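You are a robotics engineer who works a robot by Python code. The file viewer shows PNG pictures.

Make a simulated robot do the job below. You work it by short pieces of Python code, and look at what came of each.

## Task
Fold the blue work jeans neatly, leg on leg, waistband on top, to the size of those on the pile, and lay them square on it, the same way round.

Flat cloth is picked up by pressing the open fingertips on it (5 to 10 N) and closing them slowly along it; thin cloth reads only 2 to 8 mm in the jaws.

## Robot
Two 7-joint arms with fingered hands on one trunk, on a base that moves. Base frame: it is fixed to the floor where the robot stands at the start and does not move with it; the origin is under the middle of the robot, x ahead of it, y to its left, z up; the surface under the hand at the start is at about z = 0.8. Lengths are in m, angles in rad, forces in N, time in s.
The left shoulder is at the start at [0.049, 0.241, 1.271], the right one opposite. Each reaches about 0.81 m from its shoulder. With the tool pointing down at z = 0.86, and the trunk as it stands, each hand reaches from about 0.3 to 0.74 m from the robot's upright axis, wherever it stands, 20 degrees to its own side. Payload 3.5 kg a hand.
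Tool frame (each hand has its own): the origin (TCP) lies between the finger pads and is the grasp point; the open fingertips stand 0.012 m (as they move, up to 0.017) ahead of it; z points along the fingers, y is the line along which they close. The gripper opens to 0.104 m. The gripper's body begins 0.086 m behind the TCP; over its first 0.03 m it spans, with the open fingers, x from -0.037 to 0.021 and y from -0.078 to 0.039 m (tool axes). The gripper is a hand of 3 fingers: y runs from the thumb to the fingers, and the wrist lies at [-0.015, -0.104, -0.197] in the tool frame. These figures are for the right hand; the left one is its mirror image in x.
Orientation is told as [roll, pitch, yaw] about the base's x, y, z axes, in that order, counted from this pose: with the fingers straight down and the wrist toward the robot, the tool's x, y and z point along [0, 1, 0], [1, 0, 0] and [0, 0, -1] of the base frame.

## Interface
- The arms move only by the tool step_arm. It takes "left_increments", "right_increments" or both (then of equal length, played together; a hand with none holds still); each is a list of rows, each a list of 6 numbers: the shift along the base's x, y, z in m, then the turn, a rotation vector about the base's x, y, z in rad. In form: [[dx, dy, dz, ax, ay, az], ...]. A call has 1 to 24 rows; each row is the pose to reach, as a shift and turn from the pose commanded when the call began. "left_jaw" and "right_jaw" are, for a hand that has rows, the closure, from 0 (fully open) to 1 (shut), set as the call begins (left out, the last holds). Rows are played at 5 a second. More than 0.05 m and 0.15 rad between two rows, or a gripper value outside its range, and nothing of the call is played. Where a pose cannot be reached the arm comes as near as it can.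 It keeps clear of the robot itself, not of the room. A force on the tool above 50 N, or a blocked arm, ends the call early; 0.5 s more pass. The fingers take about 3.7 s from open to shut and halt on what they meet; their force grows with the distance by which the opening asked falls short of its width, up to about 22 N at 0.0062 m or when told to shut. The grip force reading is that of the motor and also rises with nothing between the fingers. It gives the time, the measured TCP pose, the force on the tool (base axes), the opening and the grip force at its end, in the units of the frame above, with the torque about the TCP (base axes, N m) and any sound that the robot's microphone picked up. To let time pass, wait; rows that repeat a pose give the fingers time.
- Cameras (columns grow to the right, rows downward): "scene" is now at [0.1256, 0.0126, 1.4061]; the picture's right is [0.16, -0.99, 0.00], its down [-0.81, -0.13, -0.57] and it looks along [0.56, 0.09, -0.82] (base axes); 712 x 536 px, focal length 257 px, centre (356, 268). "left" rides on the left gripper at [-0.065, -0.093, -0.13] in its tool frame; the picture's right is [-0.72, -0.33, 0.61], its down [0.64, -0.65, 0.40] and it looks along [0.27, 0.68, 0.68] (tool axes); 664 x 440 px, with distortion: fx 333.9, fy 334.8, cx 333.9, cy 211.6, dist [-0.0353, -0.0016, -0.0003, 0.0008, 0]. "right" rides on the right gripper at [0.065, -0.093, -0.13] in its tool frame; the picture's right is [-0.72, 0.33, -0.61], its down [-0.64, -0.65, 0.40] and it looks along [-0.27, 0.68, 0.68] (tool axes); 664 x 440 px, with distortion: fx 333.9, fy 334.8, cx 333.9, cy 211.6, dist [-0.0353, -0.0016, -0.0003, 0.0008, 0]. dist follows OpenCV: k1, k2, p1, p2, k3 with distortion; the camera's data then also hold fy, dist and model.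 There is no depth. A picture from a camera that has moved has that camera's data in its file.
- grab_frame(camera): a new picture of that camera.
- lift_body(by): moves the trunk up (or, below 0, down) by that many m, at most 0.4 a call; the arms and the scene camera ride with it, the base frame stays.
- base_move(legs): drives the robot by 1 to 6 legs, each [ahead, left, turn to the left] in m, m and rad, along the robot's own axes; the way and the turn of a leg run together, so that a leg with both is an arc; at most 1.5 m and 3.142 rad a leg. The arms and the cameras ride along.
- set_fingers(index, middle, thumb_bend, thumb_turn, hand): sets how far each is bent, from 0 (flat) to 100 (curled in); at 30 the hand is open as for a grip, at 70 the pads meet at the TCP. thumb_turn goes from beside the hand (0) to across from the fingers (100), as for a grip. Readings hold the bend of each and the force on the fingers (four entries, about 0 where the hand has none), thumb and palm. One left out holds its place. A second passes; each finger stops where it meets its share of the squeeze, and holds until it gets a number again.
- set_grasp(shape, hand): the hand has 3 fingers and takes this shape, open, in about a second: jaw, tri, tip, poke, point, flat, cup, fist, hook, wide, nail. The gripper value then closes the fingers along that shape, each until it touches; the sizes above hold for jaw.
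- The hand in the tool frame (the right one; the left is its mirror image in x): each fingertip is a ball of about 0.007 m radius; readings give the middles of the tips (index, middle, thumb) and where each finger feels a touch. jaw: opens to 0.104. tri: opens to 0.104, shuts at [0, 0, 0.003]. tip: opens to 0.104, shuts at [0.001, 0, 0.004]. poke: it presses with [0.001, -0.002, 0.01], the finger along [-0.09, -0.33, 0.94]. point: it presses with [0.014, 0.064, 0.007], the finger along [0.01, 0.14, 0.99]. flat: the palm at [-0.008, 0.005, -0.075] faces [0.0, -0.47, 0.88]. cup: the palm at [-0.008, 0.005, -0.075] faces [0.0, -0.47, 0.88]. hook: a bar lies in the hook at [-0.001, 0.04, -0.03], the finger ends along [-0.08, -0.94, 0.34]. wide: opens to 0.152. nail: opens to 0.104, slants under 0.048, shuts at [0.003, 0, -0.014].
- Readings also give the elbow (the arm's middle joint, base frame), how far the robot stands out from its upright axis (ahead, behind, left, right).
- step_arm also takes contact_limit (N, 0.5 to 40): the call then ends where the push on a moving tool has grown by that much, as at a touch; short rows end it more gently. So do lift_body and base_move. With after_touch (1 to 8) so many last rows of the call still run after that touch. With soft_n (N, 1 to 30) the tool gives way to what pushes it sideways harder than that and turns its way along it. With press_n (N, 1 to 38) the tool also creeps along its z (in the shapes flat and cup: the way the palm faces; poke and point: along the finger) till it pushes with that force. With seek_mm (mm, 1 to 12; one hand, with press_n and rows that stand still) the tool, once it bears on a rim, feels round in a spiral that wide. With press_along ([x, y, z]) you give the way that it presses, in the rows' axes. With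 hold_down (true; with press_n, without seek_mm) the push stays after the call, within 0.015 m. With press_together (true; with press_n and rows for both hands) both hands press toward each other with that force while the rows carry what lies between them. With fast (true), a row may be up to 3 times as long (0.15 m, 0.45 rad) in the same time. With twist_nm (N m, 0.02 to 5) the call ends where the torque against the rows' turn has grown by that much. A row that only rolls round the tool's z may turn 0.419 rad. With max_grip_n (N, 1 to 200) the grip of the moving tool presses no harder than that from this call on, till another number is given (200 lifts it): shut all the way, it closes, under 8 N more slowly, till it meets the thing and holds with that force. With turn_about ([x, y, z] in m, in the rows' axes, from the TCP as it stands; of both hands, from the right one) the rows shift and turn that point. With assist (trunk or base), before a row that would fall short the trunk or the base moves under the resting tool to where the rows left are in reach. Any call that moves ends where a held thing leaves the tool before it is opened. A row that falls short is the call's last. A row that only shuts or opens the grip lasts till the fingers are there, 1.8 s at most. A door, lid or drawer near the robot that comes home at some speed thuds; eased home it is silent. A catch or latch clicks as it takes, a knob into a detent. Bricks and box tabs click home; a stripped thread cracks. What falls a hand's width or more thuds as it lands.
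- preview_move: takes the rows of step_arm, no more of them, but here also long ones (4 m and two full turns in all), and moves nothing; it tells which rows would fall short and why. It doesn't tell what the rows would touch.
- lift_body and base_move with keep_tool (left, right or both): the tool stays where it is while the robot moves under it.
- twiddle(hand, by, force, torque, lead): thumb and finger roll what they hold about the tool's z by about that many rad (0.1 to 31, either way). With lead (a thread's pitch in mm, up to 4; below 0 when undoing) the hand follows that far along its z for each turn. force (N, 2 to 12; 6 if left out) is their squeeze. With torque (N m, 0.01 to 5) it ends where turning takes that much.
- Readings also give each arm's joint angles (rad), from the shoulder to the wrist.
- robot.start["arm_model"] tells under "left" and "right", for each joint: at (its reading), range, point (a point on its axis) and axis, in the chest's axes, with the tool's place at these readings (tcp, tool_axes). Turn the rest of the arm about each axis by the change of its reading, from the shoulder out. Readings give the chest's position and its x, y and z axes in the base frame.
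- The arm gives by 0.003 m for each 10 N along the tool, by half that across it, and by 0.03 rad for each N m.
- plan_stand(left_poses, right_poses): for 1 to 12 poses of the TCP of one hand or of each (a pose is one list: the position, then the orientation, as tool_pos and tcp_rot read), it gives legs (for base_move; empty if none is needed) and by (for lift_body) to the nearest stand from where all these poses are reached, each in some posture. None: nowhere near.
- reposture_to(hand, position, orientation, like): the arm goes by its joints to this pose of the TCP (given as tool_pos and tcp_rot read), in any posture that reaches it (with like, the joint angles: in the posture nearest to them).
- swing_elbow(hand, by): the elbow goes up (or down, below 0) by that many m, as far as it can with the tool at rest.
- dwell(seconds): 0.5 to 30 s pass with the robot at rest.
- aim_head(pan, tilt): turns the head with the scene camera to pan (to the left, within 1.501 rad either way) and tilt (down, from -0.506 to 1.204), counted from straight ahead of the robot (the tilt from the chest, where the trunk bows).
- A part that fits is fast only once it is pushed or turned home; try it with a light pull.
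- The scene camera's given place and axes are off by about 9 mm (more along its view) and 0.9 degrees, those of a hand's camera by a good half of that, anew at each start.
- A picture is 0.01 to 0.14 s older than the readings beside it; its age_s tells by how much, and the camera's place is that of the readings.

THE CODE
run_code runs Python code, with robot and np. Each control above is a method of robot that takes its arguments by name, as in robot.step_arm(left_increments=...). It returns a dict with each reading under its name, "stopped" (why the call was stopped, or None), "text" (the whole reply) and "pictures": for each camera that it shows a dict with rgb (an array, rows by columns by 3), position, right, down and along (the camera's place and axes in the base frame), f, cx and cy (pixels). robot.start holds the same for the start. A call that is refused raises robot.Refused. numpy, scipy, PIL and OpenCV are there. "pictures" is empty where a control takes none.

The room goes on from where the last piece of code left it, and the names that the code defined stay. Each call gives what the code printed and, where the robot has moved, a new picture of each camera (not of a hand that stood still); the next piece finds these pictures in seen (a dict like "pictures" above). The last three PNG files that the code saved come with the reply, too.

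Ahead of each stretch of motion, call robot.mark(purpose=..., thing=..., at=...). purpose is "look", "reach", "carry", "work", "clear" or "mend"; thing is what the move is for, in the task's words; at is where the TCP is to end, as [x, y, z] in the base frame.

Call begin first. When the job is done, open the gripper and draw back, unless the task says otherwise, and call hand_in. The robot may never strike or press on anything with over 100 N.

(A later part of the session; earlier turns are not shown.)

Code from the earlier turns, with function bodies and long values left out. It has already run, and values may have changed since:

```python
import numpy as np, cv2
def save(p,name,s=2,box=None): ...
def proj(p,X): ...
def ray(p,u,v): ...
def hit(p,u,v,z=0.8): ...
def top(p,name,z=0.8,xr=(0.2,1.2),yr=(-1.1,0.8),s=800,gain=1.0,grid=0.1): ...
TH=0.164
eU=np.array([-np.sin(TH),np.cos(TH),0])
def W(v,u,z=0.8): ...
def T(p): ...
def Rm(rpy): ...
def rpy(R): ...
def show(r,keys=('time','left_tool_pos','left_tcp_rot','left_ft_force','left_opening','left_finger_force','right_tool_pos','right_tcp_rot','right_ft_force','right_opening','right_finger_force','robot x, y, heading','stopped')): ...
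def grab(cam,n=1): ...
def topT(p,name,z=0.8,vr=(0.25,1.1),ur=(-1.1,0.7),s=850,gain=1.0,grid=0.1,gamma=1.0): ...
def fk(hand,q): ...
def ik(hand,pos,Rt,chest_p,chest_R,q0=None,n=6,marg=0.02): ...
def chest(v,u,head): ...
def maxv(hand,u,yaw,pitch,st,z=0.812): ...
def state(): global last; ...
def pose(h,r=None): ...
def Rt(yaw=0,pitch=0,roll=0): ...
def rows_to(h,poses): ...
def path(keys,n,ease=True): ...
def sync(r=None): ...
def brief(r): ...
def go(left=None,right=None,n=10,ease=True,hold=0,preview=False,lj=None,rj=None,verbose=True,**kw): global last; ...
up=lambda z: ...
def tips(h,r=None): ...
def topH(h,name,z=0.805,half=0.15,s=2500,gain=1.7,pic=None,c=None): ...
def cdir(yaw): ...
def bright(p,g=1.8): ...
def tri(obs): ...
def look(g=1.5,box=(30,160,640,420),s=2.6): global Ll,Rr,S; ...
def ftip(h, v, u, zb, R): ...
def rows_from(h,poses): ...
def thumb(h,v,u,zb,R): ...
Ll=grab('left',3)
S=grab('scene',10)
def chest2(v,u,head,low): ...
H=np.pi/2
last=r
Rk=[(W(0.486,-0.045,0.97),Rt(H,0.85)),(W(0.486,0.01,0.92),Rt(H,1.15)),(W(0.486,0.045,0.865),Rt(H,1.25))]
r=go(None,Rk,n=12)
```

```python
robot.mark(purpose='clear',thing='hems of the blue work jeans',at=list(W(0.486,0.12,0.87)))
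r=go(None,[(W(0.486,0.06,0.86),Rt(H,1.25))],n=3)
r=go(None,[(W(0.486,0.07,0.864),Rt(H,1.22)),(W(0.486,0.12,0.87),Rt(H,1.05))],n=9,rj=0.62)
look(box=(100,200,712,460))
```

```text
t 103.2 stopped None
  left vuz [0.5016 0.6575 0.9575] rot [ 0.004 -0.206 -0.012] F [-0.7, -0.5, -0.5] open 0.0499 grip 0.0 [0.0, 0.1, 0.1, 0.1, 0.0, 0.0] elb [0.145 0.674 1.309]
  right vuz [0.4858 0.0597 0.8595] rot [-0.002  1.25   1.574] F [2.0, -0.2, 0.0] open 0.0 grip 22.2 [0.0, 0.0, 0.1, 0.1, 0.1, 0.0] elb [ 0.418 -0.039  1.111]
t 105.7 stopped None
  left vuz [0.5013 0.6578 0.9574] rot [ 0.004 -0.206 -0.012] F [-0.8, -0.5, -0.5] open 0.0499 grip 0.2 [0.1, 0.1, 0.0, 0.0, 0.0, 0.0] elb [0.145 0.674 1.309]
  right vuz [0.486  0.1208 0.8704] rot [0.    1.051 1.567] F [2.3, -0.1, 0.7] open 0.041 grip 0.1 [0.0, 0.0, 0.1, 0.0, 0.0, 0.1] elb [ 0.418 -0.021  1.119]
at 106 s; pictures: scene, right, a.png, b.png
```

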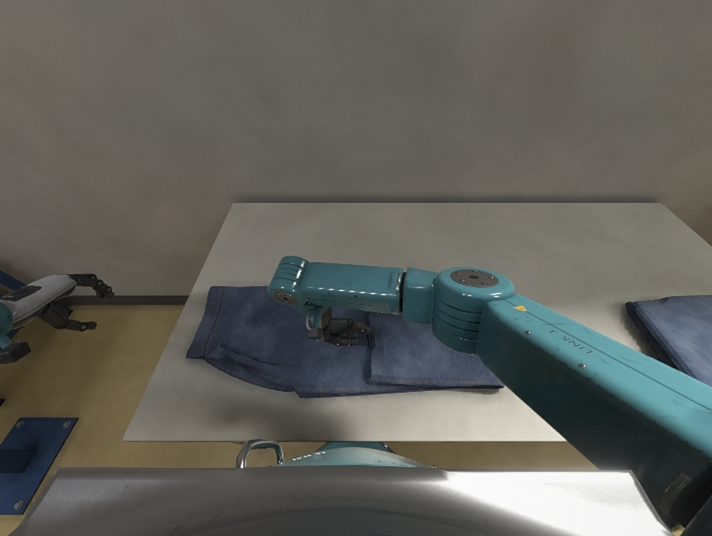

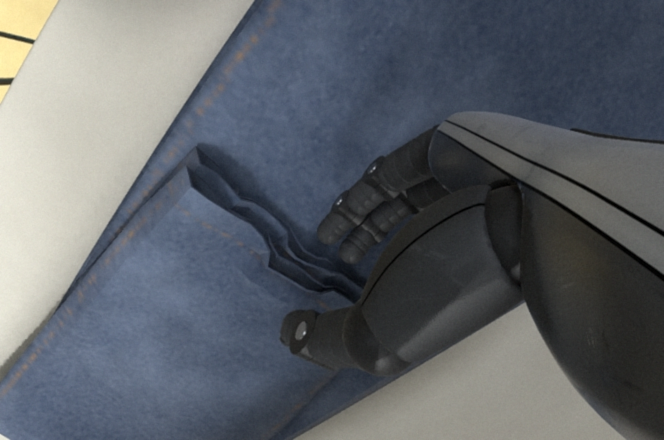

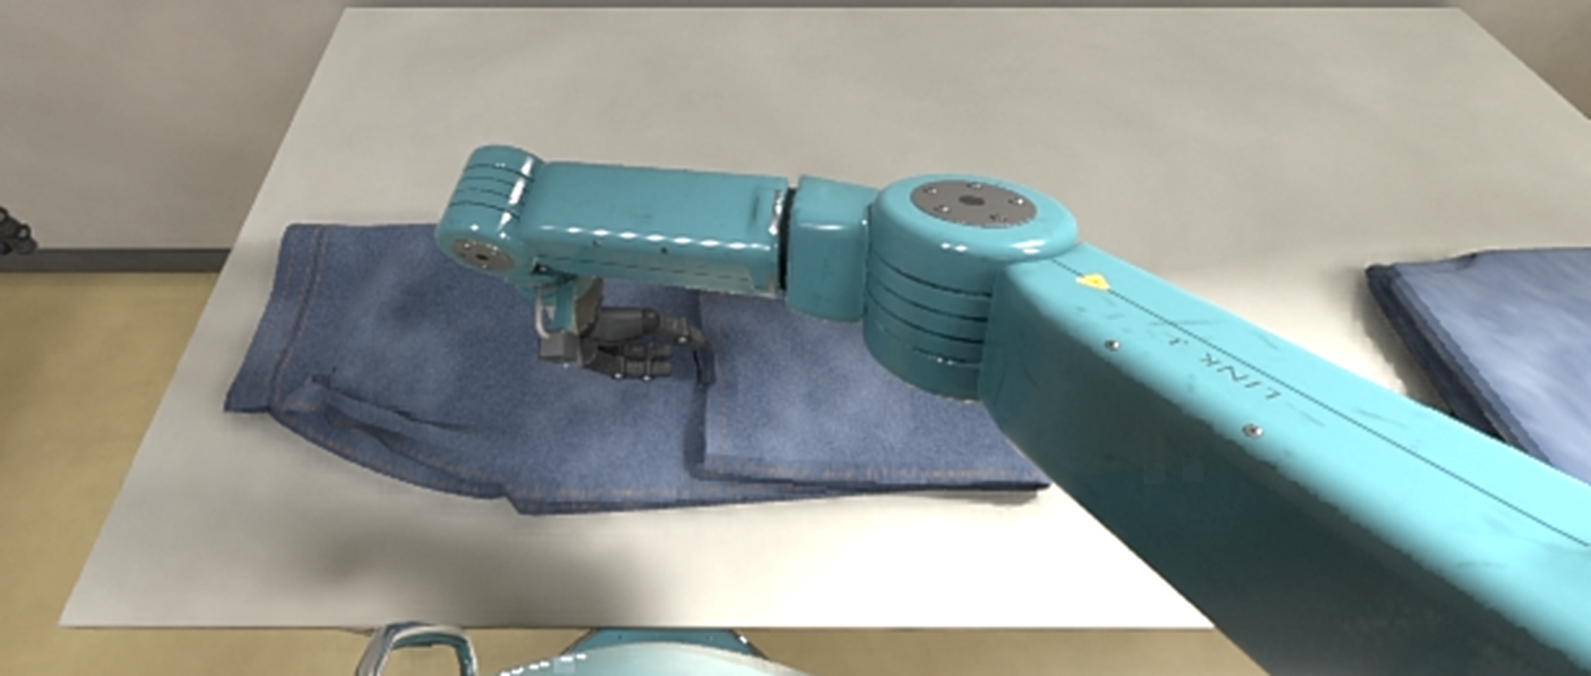

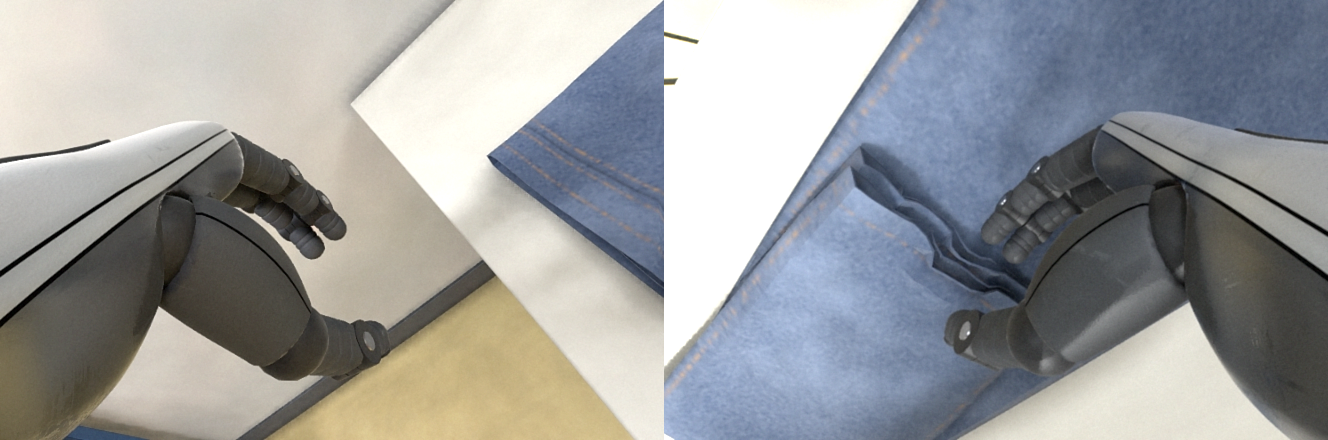

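```python
Rk=[(W(0.484,0.11,0.93),Rt(1.35,0.85)),(W(0.47,-0.08,1.0),Rt(0.6,0.45)),(W(0.47,-0.27,1.0),Rt(0,0.2))]
Lk=[(W(0.52,0.57,0.92),Rt(-0.8,-0.12)),(W(0.538,0.508,0.86),Rt(-H,-0.05))]
go(Lk,Rk,n=16,preview=True)
robot.mark(purpose='reach',thing='waistband of the blue work jeans',at=list(Lk[-1][0]))
r=go(Lk,Rk,n=16,lj=0.52)
print(r['left_joint angles'],r['right_joint angles'])
look(box=(100,200,712,460))
topT(S,'a.png',gain=1.5,z=0.81,s=1500,ur=(-0.35,0.6),vr=(0.3,0.75),grid=0.05);
topH('left','c.png',z=0.806,pic=Ll,gain=2.2,s=2600,half=0.19);
```

```text
every row is in reach
left fingertips at the last pose, as now bent (base frame): [[0.447, 0.556, 0.858], [0.464, 0.558, 0.858], [0.442, 0.621, 0.855]]
right fingertips at the last pose, as now bent (base frame): [[0.532, -0.18, 0.991], [0.535, -0.197, 0.991], [0.48, -0.195, 1.002]]
t 109.8 stopped None
  left vuz [0.5383 0.5073 0.8602] rot [-0.005 -0.047 -1.573] F [0.4, 0.0, -0.1] open 0.0499 grip 0.0 [0.0, 0.1, 0.1, 0.0, 0.0, 0.0] elb [0.283 0.611 1.119]
  right vuz [ 0.4701 -0.2712  0.9998] rot [-0.002  0.197 -0.   ] F [0.2, -1.7, 0.4] open 0.041 grip 0.2 [0.0, 0.1, 0.0, 0.0, 0.0, 0.0] elb [ 0.167 -0.409  1.289]
[0.607, 0.955, -0.651, 1.23, -1.354, 1.391, 1.491] [0.984, 1.709, -1.176, 2.253, 1.168, -0.949, 0.709]
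at 110 s; pictures: scene, right, left, b.png, a.png, c.png
```

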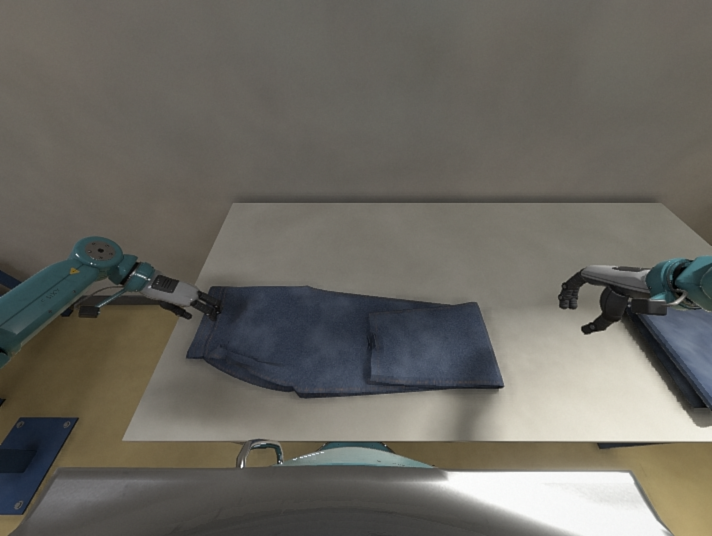

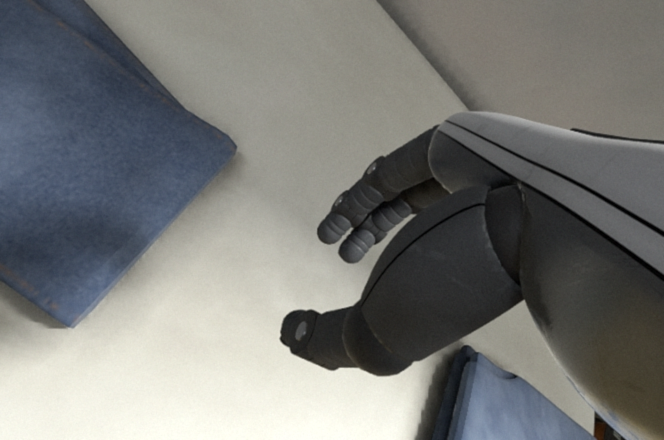

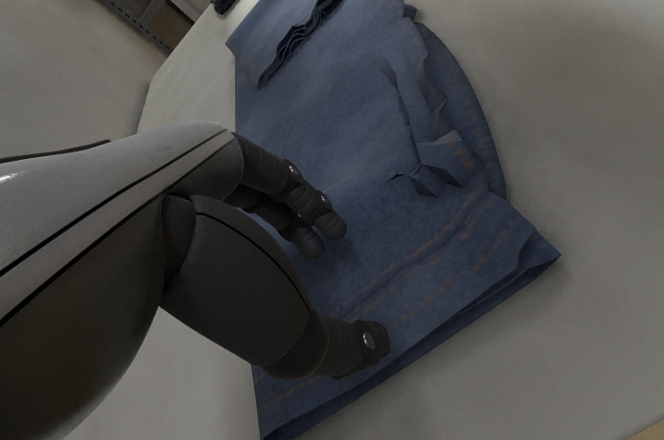

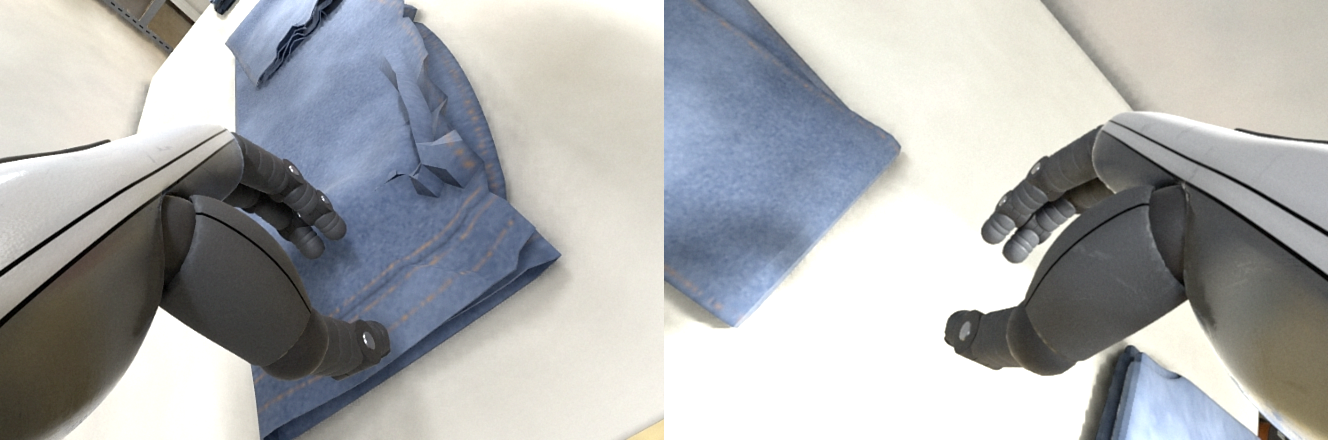

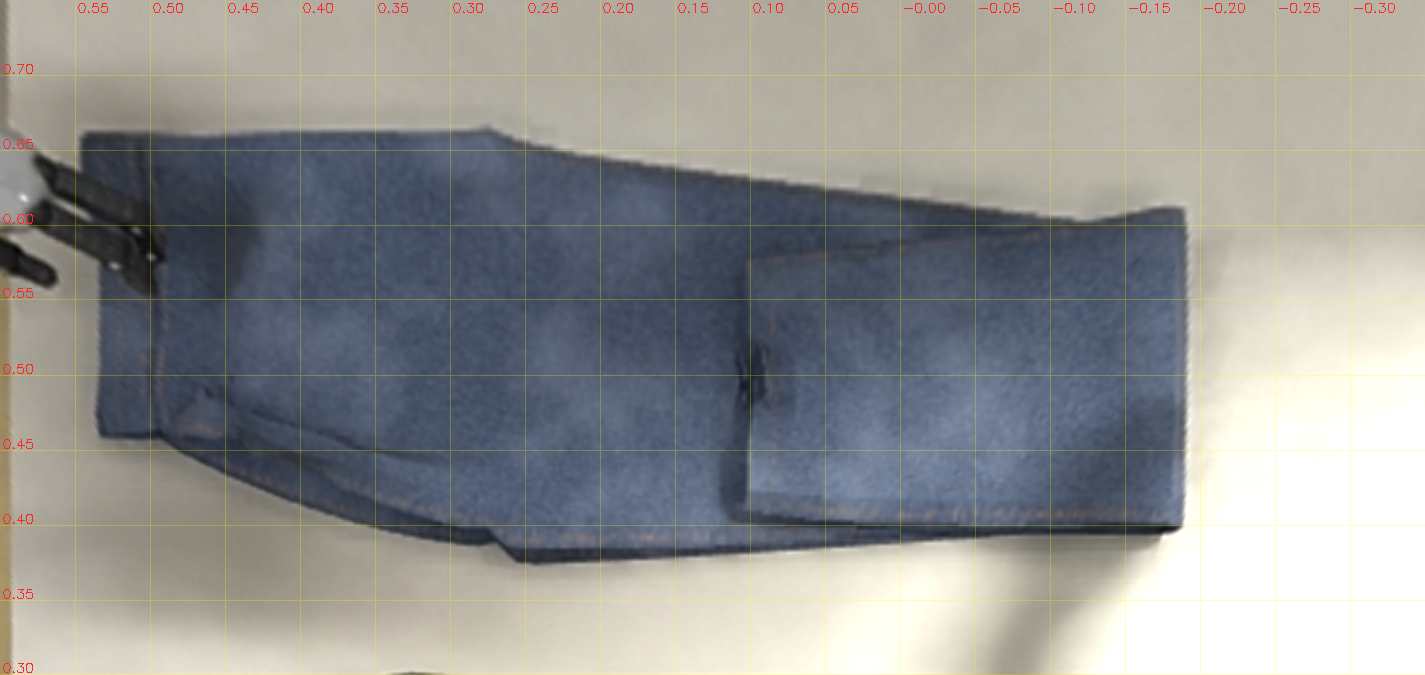

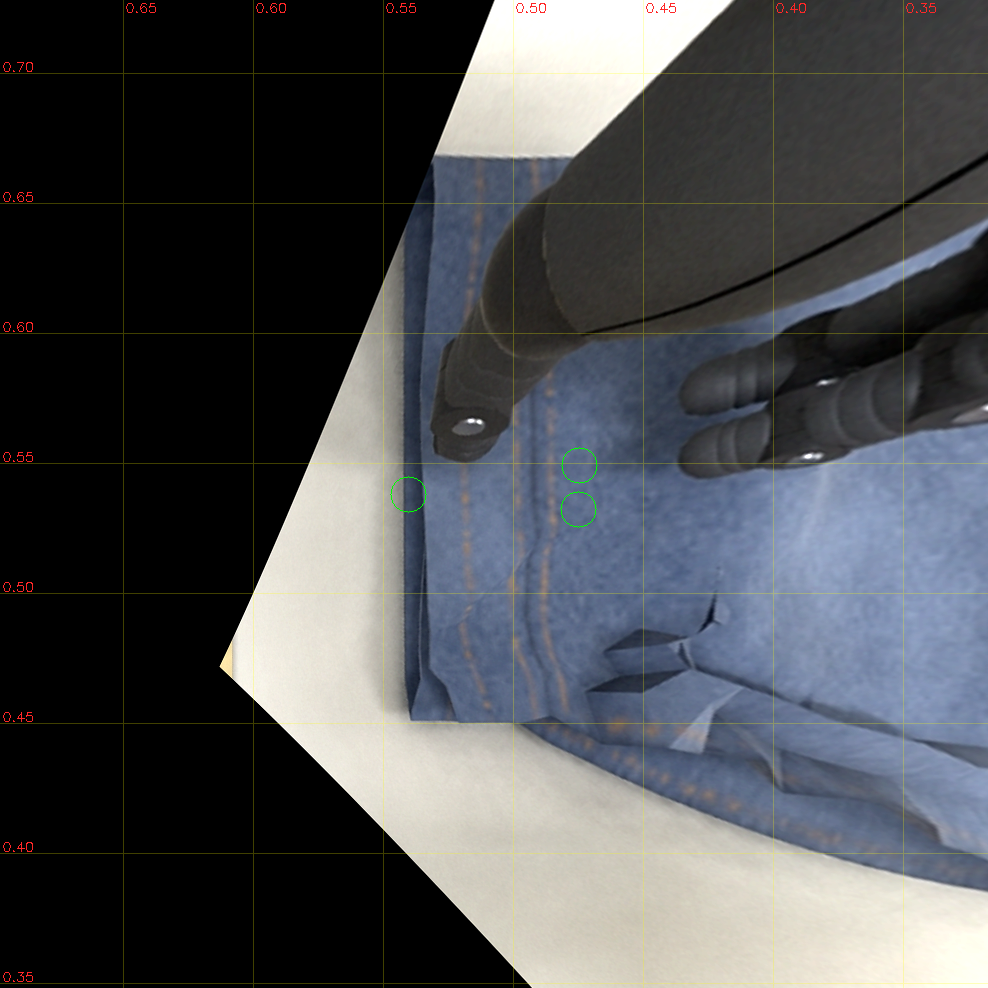

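```python
Ll=grab('left',8); save(bright(Ll,2.6),'a.png',4,(300,0,600,280))
topT(Ll,'b.png',z=0.812,vr=(0.35,0.58),ur=(0.15,0.58),s=3300,gain=2.4,grid=0.05);
```

```text
at 110 s; pictures: a.png, b.png
```

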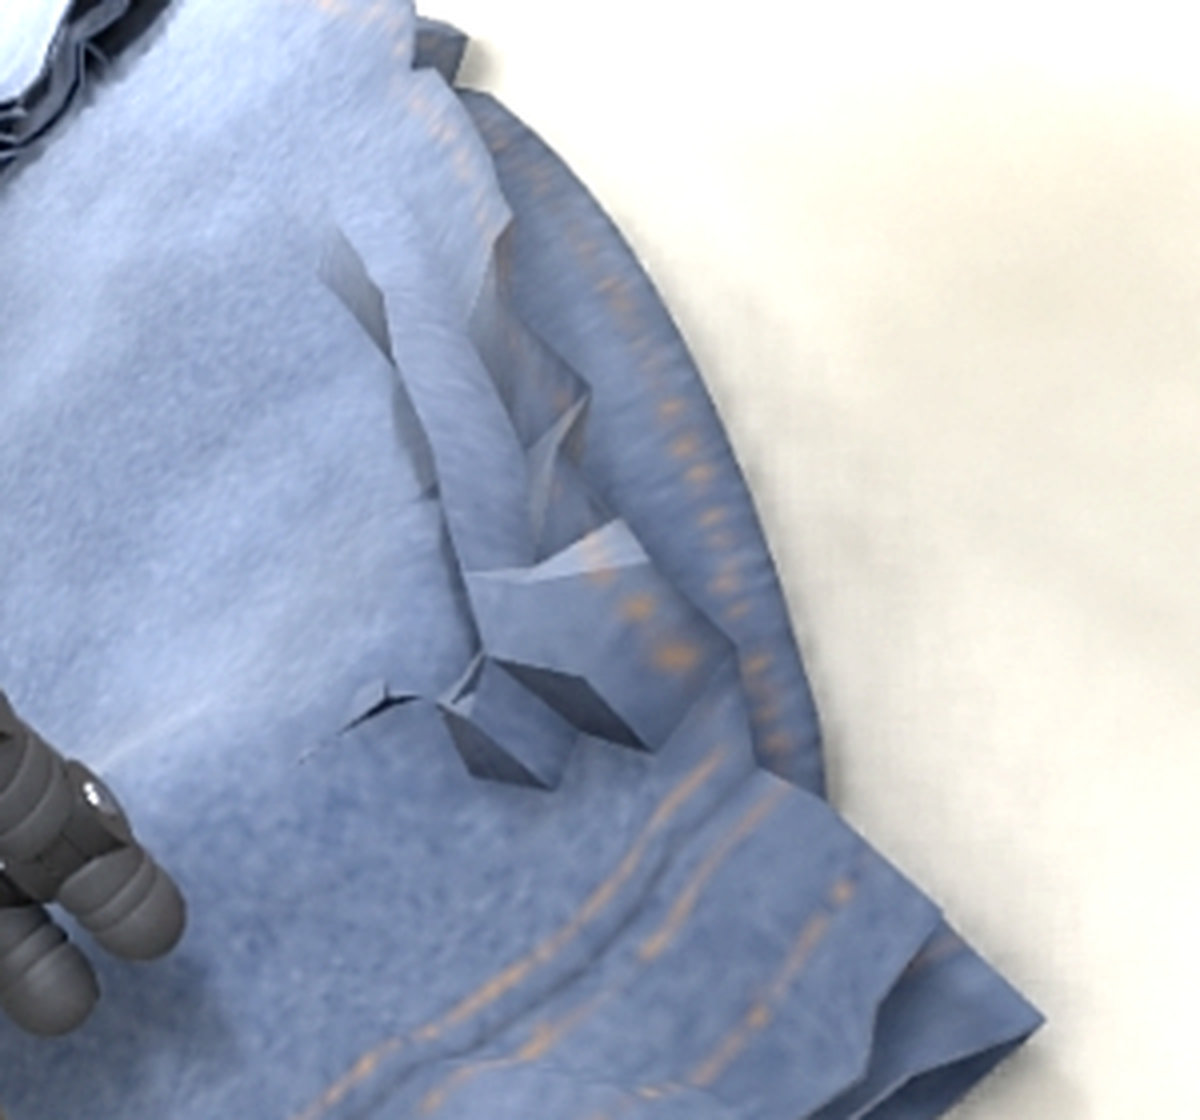

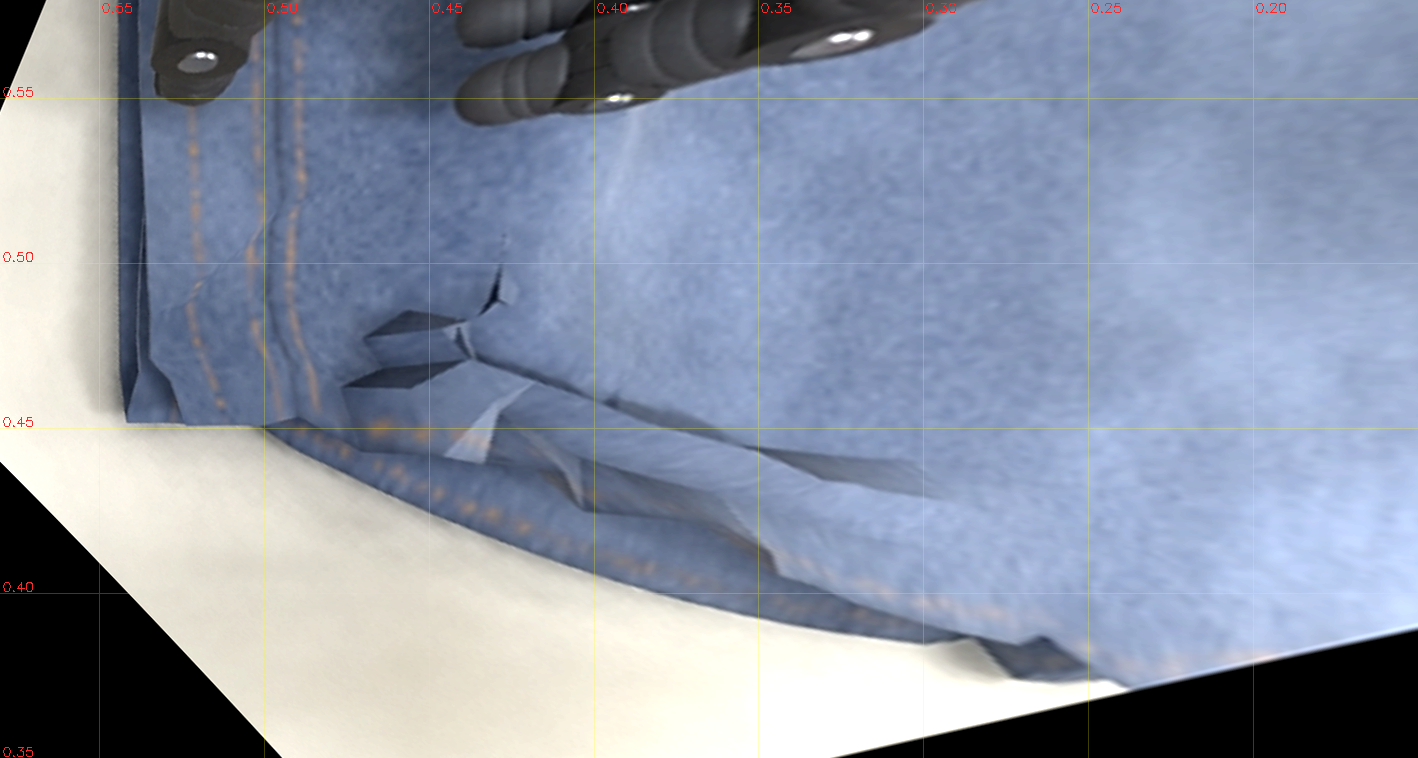

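```python
q=np.array(last['left_joint angles'])
vW=0.545
seq=[((0.119,0.135),W(vW,0.49,0.815),-0.14),((0.119,0.135),W(vW,0.44,0.93),0.05),((0.119,0.135),W(vW,0.35,1.03),0.35),((0.119,-0.235),W(vW,-0.02,1.03),0.35),((0.119,-0.235),W(vW,-0.09,0.96),0.9),((0.119,-0.235),W(vW,-0.135,0.875),1.25),((0.119,-0.235),W(vW,-0.21,0.885),1.05)]
for st,p,pt in seq:
    cp,cR=chest2(st[0],st[1],TH,0); e,q=ik('left',p,Rt(-H,pt),cp,cR,q0=q,n=1,marg=0.03); print(round(e,4),np.round(q,2),np.round(T(cR@fk('left',q)[2][3]+cp),2))
Rp=Rt(-H,-0.08)
e=thumb('left',vW,0.543,0.8045,Rp)
r=go([(e[0]+up(0.014),Rp),e],None,n=6)
r=go([],None,n=7,press_n=7)
print(r['left_torque'],np.round([T(t) for t in tips('left')],4))
Ll=grab('left',2); save(bright(Ll,2.4),'a.png',2)
```

```text
0.0 [ 0.63  0.82 -0.68  0.99 -1.32  1.39  1.31] [0.3  0.58 1.1 ]
0.0 [ 0.7   0.98 -0.68  1.6  -1.48  1.39  1.92] [0.29 0.62 1.13]
0.0 [ 1.06  0.75 -0.84  1.86 -1.73  1.72  2.51] [0.37 0.57 1.15]
0.0 [ 1.06  0.75 -0.84  1.86 -1.73  1.72  2.51] [0.37 0.2  1.15]
0.0 [ 1.17  0.3  -1.28  1.6  -2.13  1.94  2.74] [0.43 0.07 1.14]
0.0 [ 1.1  -0.12 -1.55  0.94 -2.34  1.87  2.68] [ 0.42 -0.06  1.12]
0.0 [ 1.13 -0.25 -1.45  0.85 -2.29  1.78  2.68] [ 0.42 -0.1   1.13]
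t 111.2 stopped None
  left vuz [0.5448 0.5111 0.8169] rot [ 0.004 -0.078 -1.566] F [0.3, 0.2, 0.6] open 0.0499 grip 0.0 [0.1, 0.1, 0.1, 0.0, 0.1, 0.0] elb [0.299 0.589 1.101]
  right vuz [ 0.4699 -0.2708  0.9999] rot [-0.005  0.195  0.   ] F [0.3, -1.7, 0.1] open 0.041 grip 0.1 [0.0, 0.0, 0.1, 0.0, 0.1, 0.1] elb [ 0.167 -0.409  1.288]
t 113.1 stopped None
  left vuz [0.5453 0.511  0.8149] rot [ 0.005 -0.082 -1.565] F [-0.9, 0.1, 7.3] open 0.0494 grip 0.0 [0.1, 0.1, 0.0, 0.1, 3.5, 0.0] elb [0.3   0.588 1.1  ]
  right vuz [ 0.4694 -0.2711  0.9999] rot [-0.004  0.195 -0.   ] F [0.6, -1.7, 0.1] open 0.041 grip 0.0 [0.0, 0.1, 0.0, 0.0, 0.0, 0.1] elb [ 0.167 -0.409  1.288]
[0.01, 0.07, 0.02] [[0.5395 0.4786 0.8135]
 [0.5565 0.4798 0.8133]
 [0.5449 0.5436 0.8087]]
at 113 s; pictures: scene, left, a.png
```

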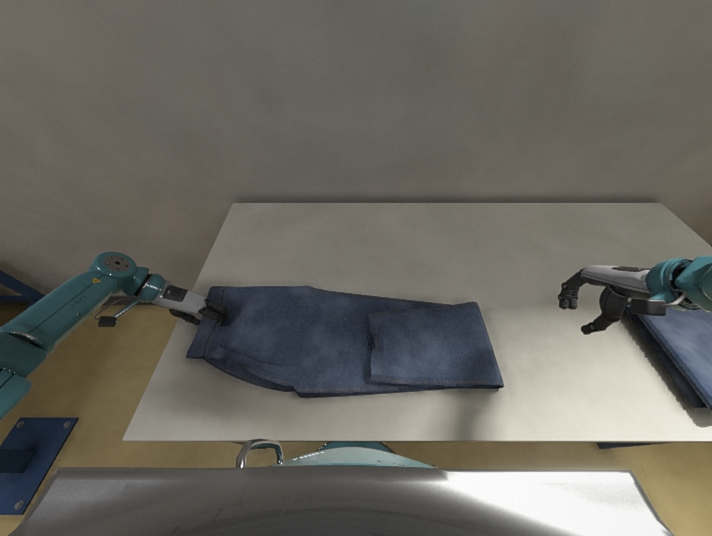

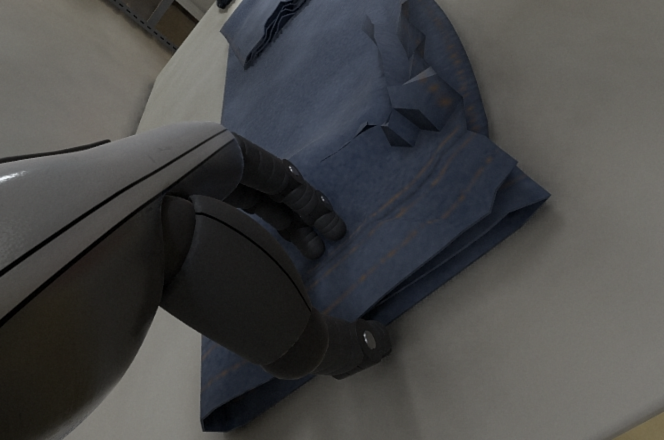

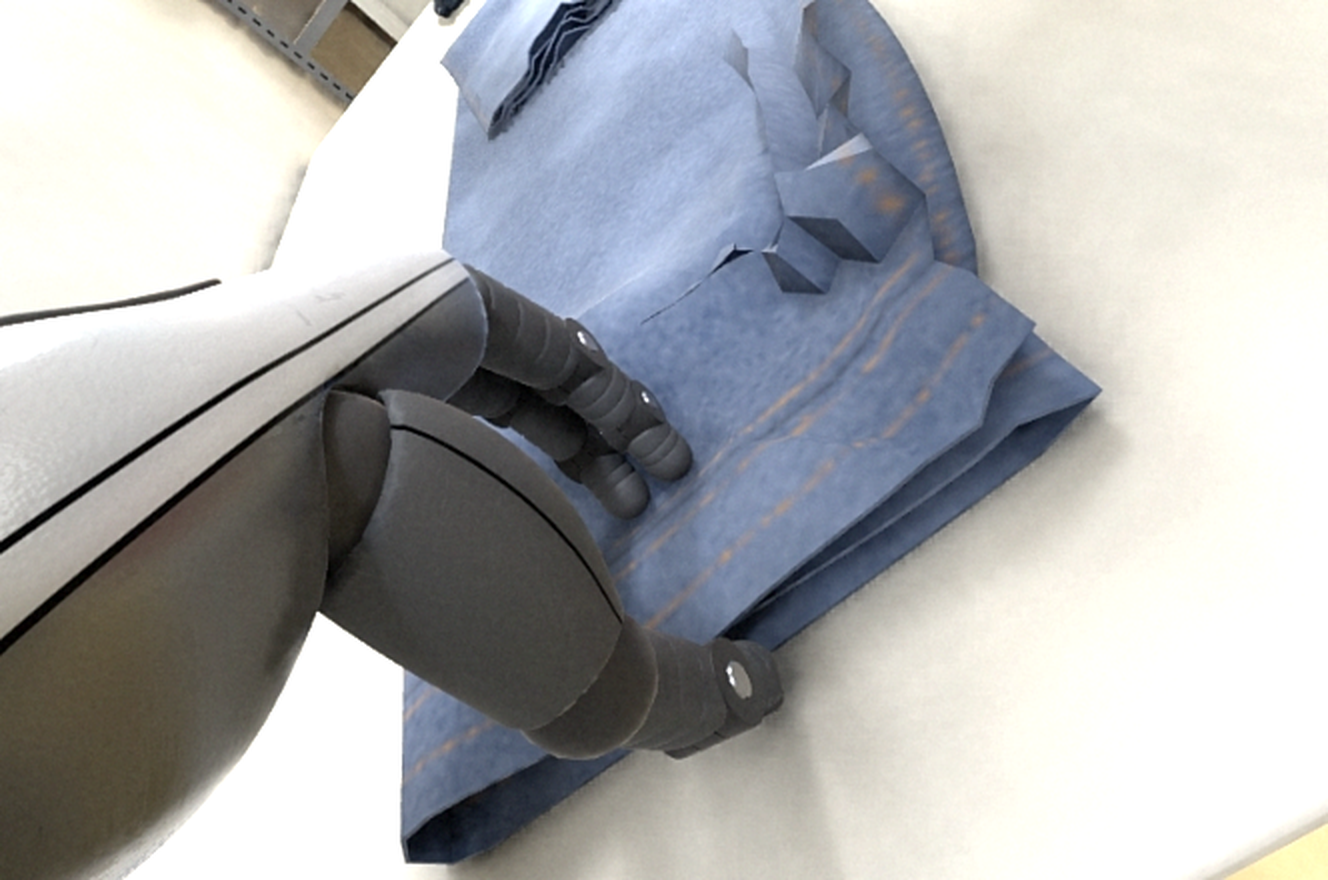

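```python
robot.mark(purpose='work',thing='waistband of the blue work jeans',at=list(W(vW,0.491,0.815)))
pl,_=pose('left')
r=go([(pl-0.02*eU,Rt(-H,-0.14))],None,n=8,hold=4,ease=False,press_n=7,lj=1.0)
print(r['left_torque'],np.round([T(t) for t in tips('left')],4))
Ll=grab('left',2); save(bright(Ll,2.4),'a.png',2)
```

```text
t 116.1 stopped None
  left vuz [0.5461 0.4894 0.8166] rot [ 0.    -0.143 -1.579] F [0.0, -0.9, 8.2] open 0.0038 grip 21.8 [0.1, 0.1, 0.0, 0.0, 0.0, 0.1] elb [0.304 0.581 1.095]
  right vuz [ 0.4694 -0.2712  0.9999] rot [-0.004  0.195 -0.   ] F [0.4, -1.8, 0.1] open 0.041 grip 0.1 [0.1, 0.0, 0.0, 0.0, 0.0, 0.0] elb [ 0.167 -0.409  1.288]
[-0.09, 0.1, -0.06] [[0.5403 0.4879 0.8129]
 [0.5566 0.4857 0.8141]
 [0.5458 0.5077 0.8118]]
at 116 s; pictures: scene, left, a.png
```

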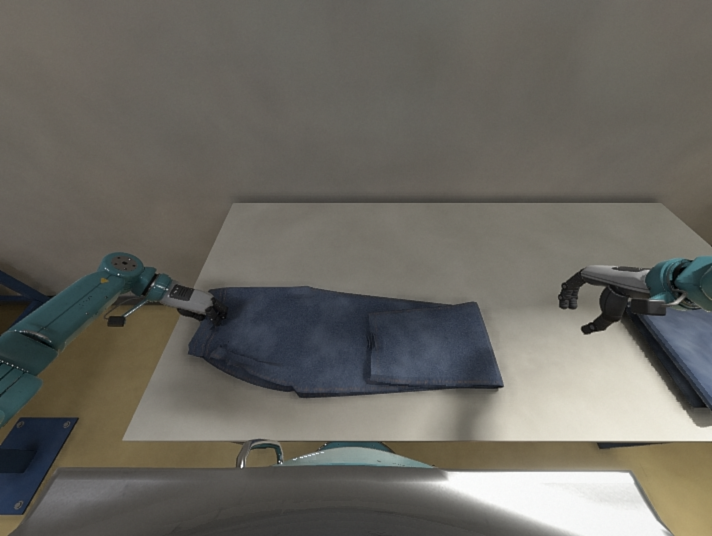

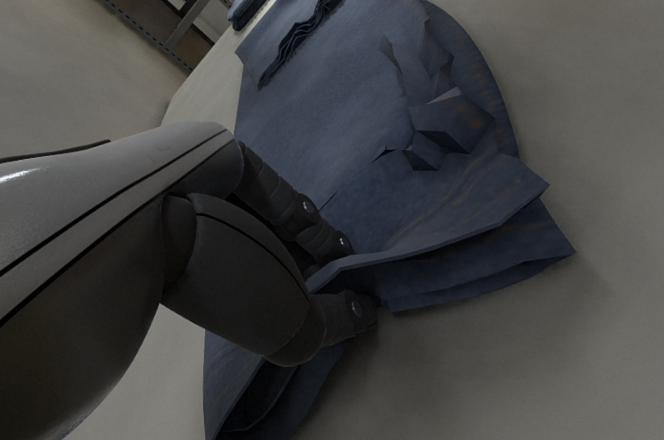

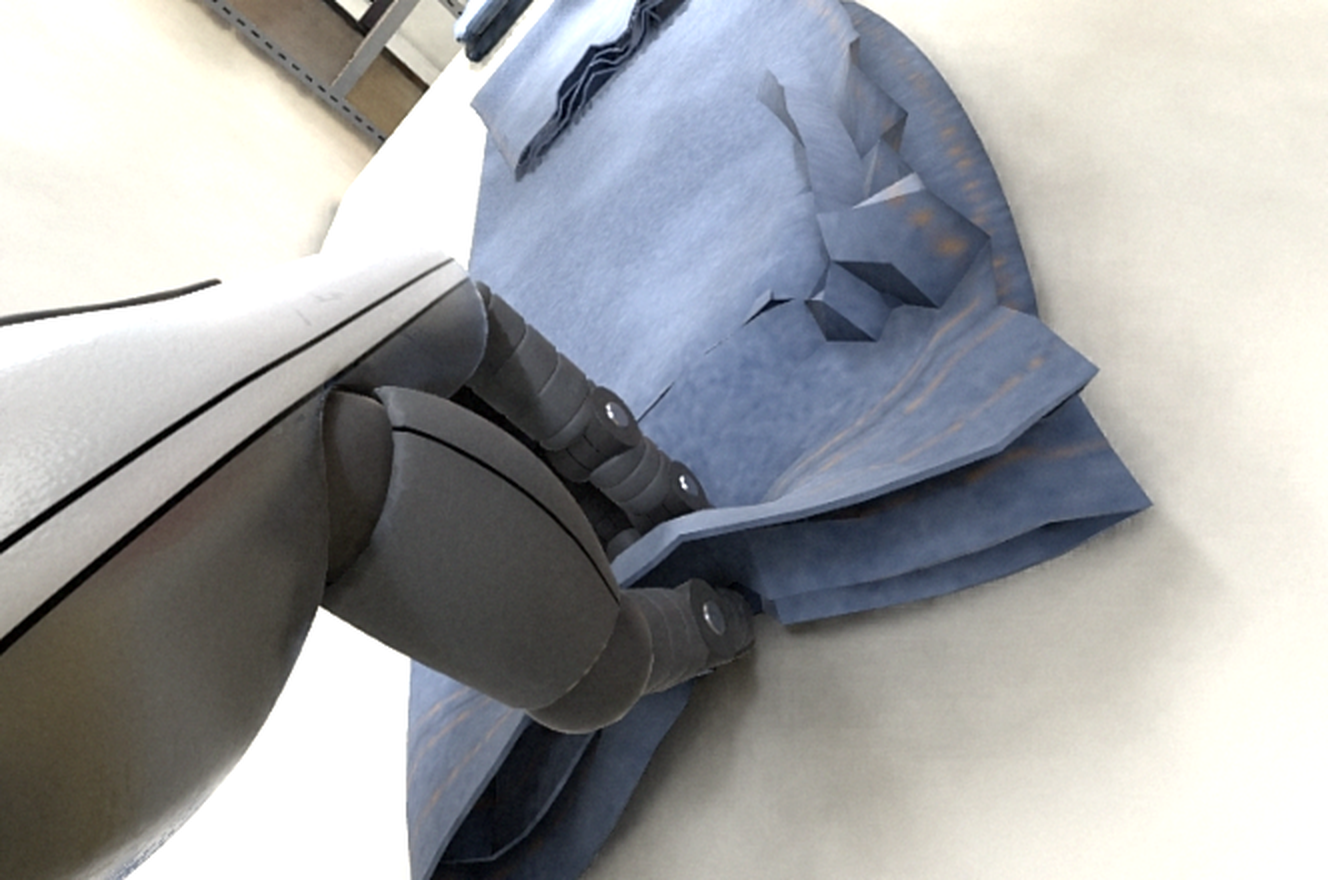

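```python
robot.mark(purpose='work',thing='waistband of the blue work jeans',at=list(W(vW,0.445,0.92)))
r=go([(W(vW,0.478,0.86),Rt(-H,-0.08)),(W(vW,0.445,0.92),Rt(-H,0.05))],None,n=6)
look(box=(0,200,612,460))
```

```text
t 117.8 stopped None
  left vuz [0.5439 0.4462 0.9162] rot [ 0.003  0.052 -1.562] F [0.3, -0.8, -2.2] open 0.0 grip 21.9 [0.0, 0.1, 0.0, 0.0, 0.0, 0.0] elb [0.289 0.618 1.135]
  right vuz [ 0.47   -0.2707  1.    ] rot [-0.005  0.197  0.   ] F [0.3, -1.9, 0.5] open 0.041 grip 0.0 [0.0, 0.0, 0.0, 0.0, 0.1, 0.0] elb [ 0.167 -0.409  1.288]
at 118 s; pictures: scene, left, a.png, b.png
```

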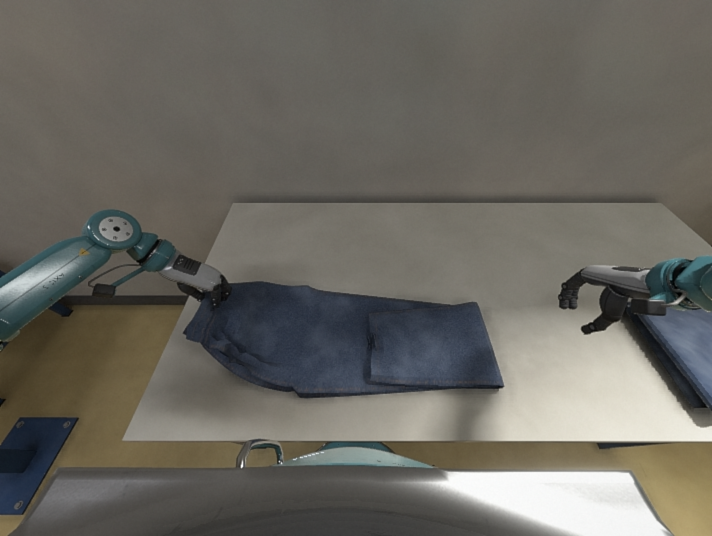

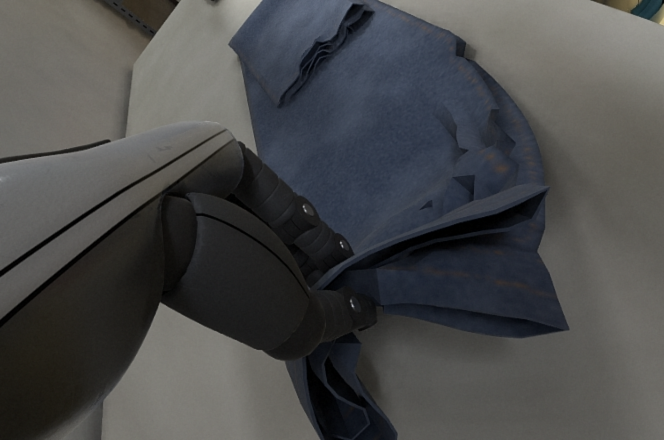

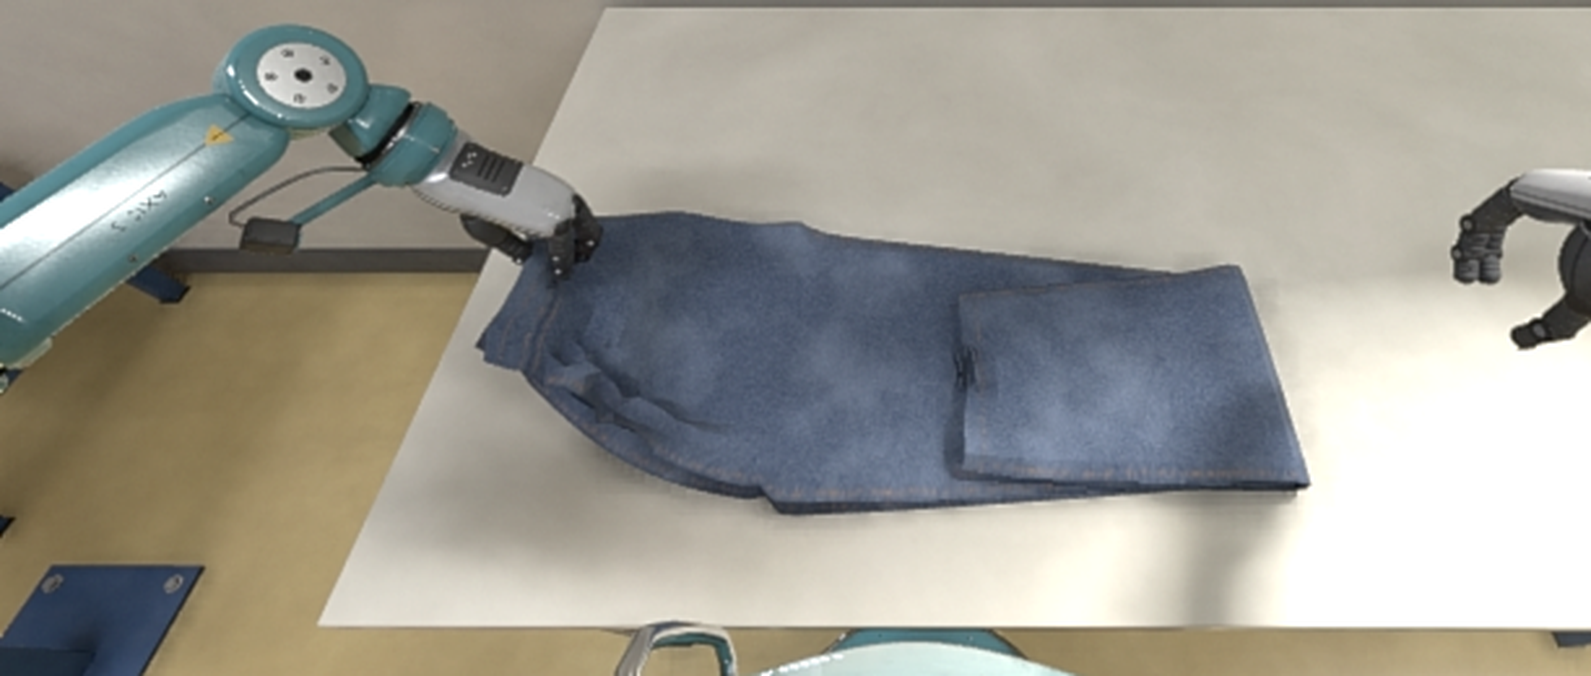

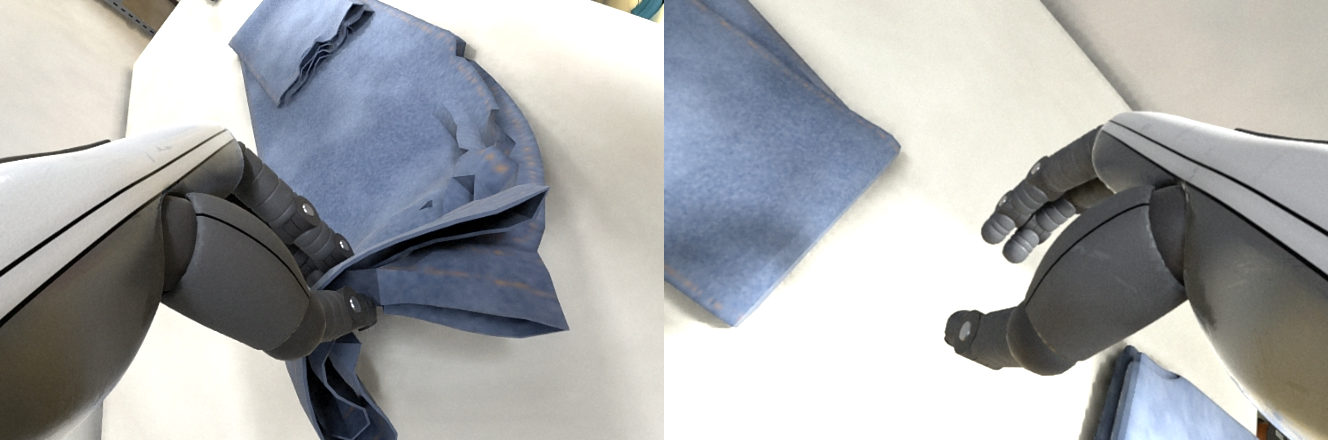

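```python
robot.mark(purpose='work',thing='waistband of the blue work jeans',at=list(W(vW,-0.035,1.035)))
r=go([(W(vW,0.405,0.985),Rt(-H,0.25)),(W(vW,0.355,1.04),Rt(-H,0.45))],None,n=6)
r=robot.base_move(legs=[[0,-0.39,0]]); last=r; brief(r); print(T(r['robot x, y, heading'][:2]+[0]),r['robot x, y, heading'])
Lk=[(W(vW,-0.095,0.985),Rt(-H,0.85)),(W(vW,-0.138,0.93),Rt(-H,1.12)),(W(vW,-0.16,0.878),Rt(-H,1.25))]
go(Lk+[(W(vW,-0.235,0.888),Rt(-H,1.05))],None,n=14,preview=True)
look(box=(60,200,672,460))
```

```text
t 119.7 stopped None
  left vuz [0.5446 0.3548 1.0405] rot [-0.005  0.45  -1.576] F [-1.1, -1.9, -3.1] open 0.0 grip 22.4 [0.0, 0.0, 0.0, 0.0, 0.0, 0.1] elb [0.386 0.562 1.17 ]
  right vuz [ 0.4699 -0.2706  0.9999] rot [-0.005  0.197  0.   ] F [0.2, -1.6, 0.6] open 0.041 grip 0.1 [0.0, 0.0, 0.1, 0.1, 0.0, 0.0] elb [ 0.167 -0.409  1.288]
t 122.7 stopped None
  left vuz [ 0.5461 -0.0351  1.0403] rot [-0.003  0.454 -1.576] F [-1.8, -0.7, -2.0] open 0.0 grip 22.2 [0.0, 0.0, 0.0, 0.1, 0.1, 0.0] elb [0.388 0.171 1.17 ]
  right vuz [ 0.47   -0.6613  0.9997] rot [-0.004  0.197 -0.002] F [0.0, -1.6, 0.8] open 0.041 grip 0.2 [0.0, 0.1, 0.1, 0.0, 0.0, 0.1] elb [ 0.166 -0.798  1.288]
[ 0.12219493 -0.25507279  0.        ] [0.1622, -0.2317, 0.168]
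every row is in reach
left fingertips at the last pose, as now bent (base frame): [[0.57, -0.141, 0.886], [0.586, -0.137, 0.886], [0.573, -0.131, 0.902]]
at 125 s; pictures: scene, right, left, a.png, b.png
```

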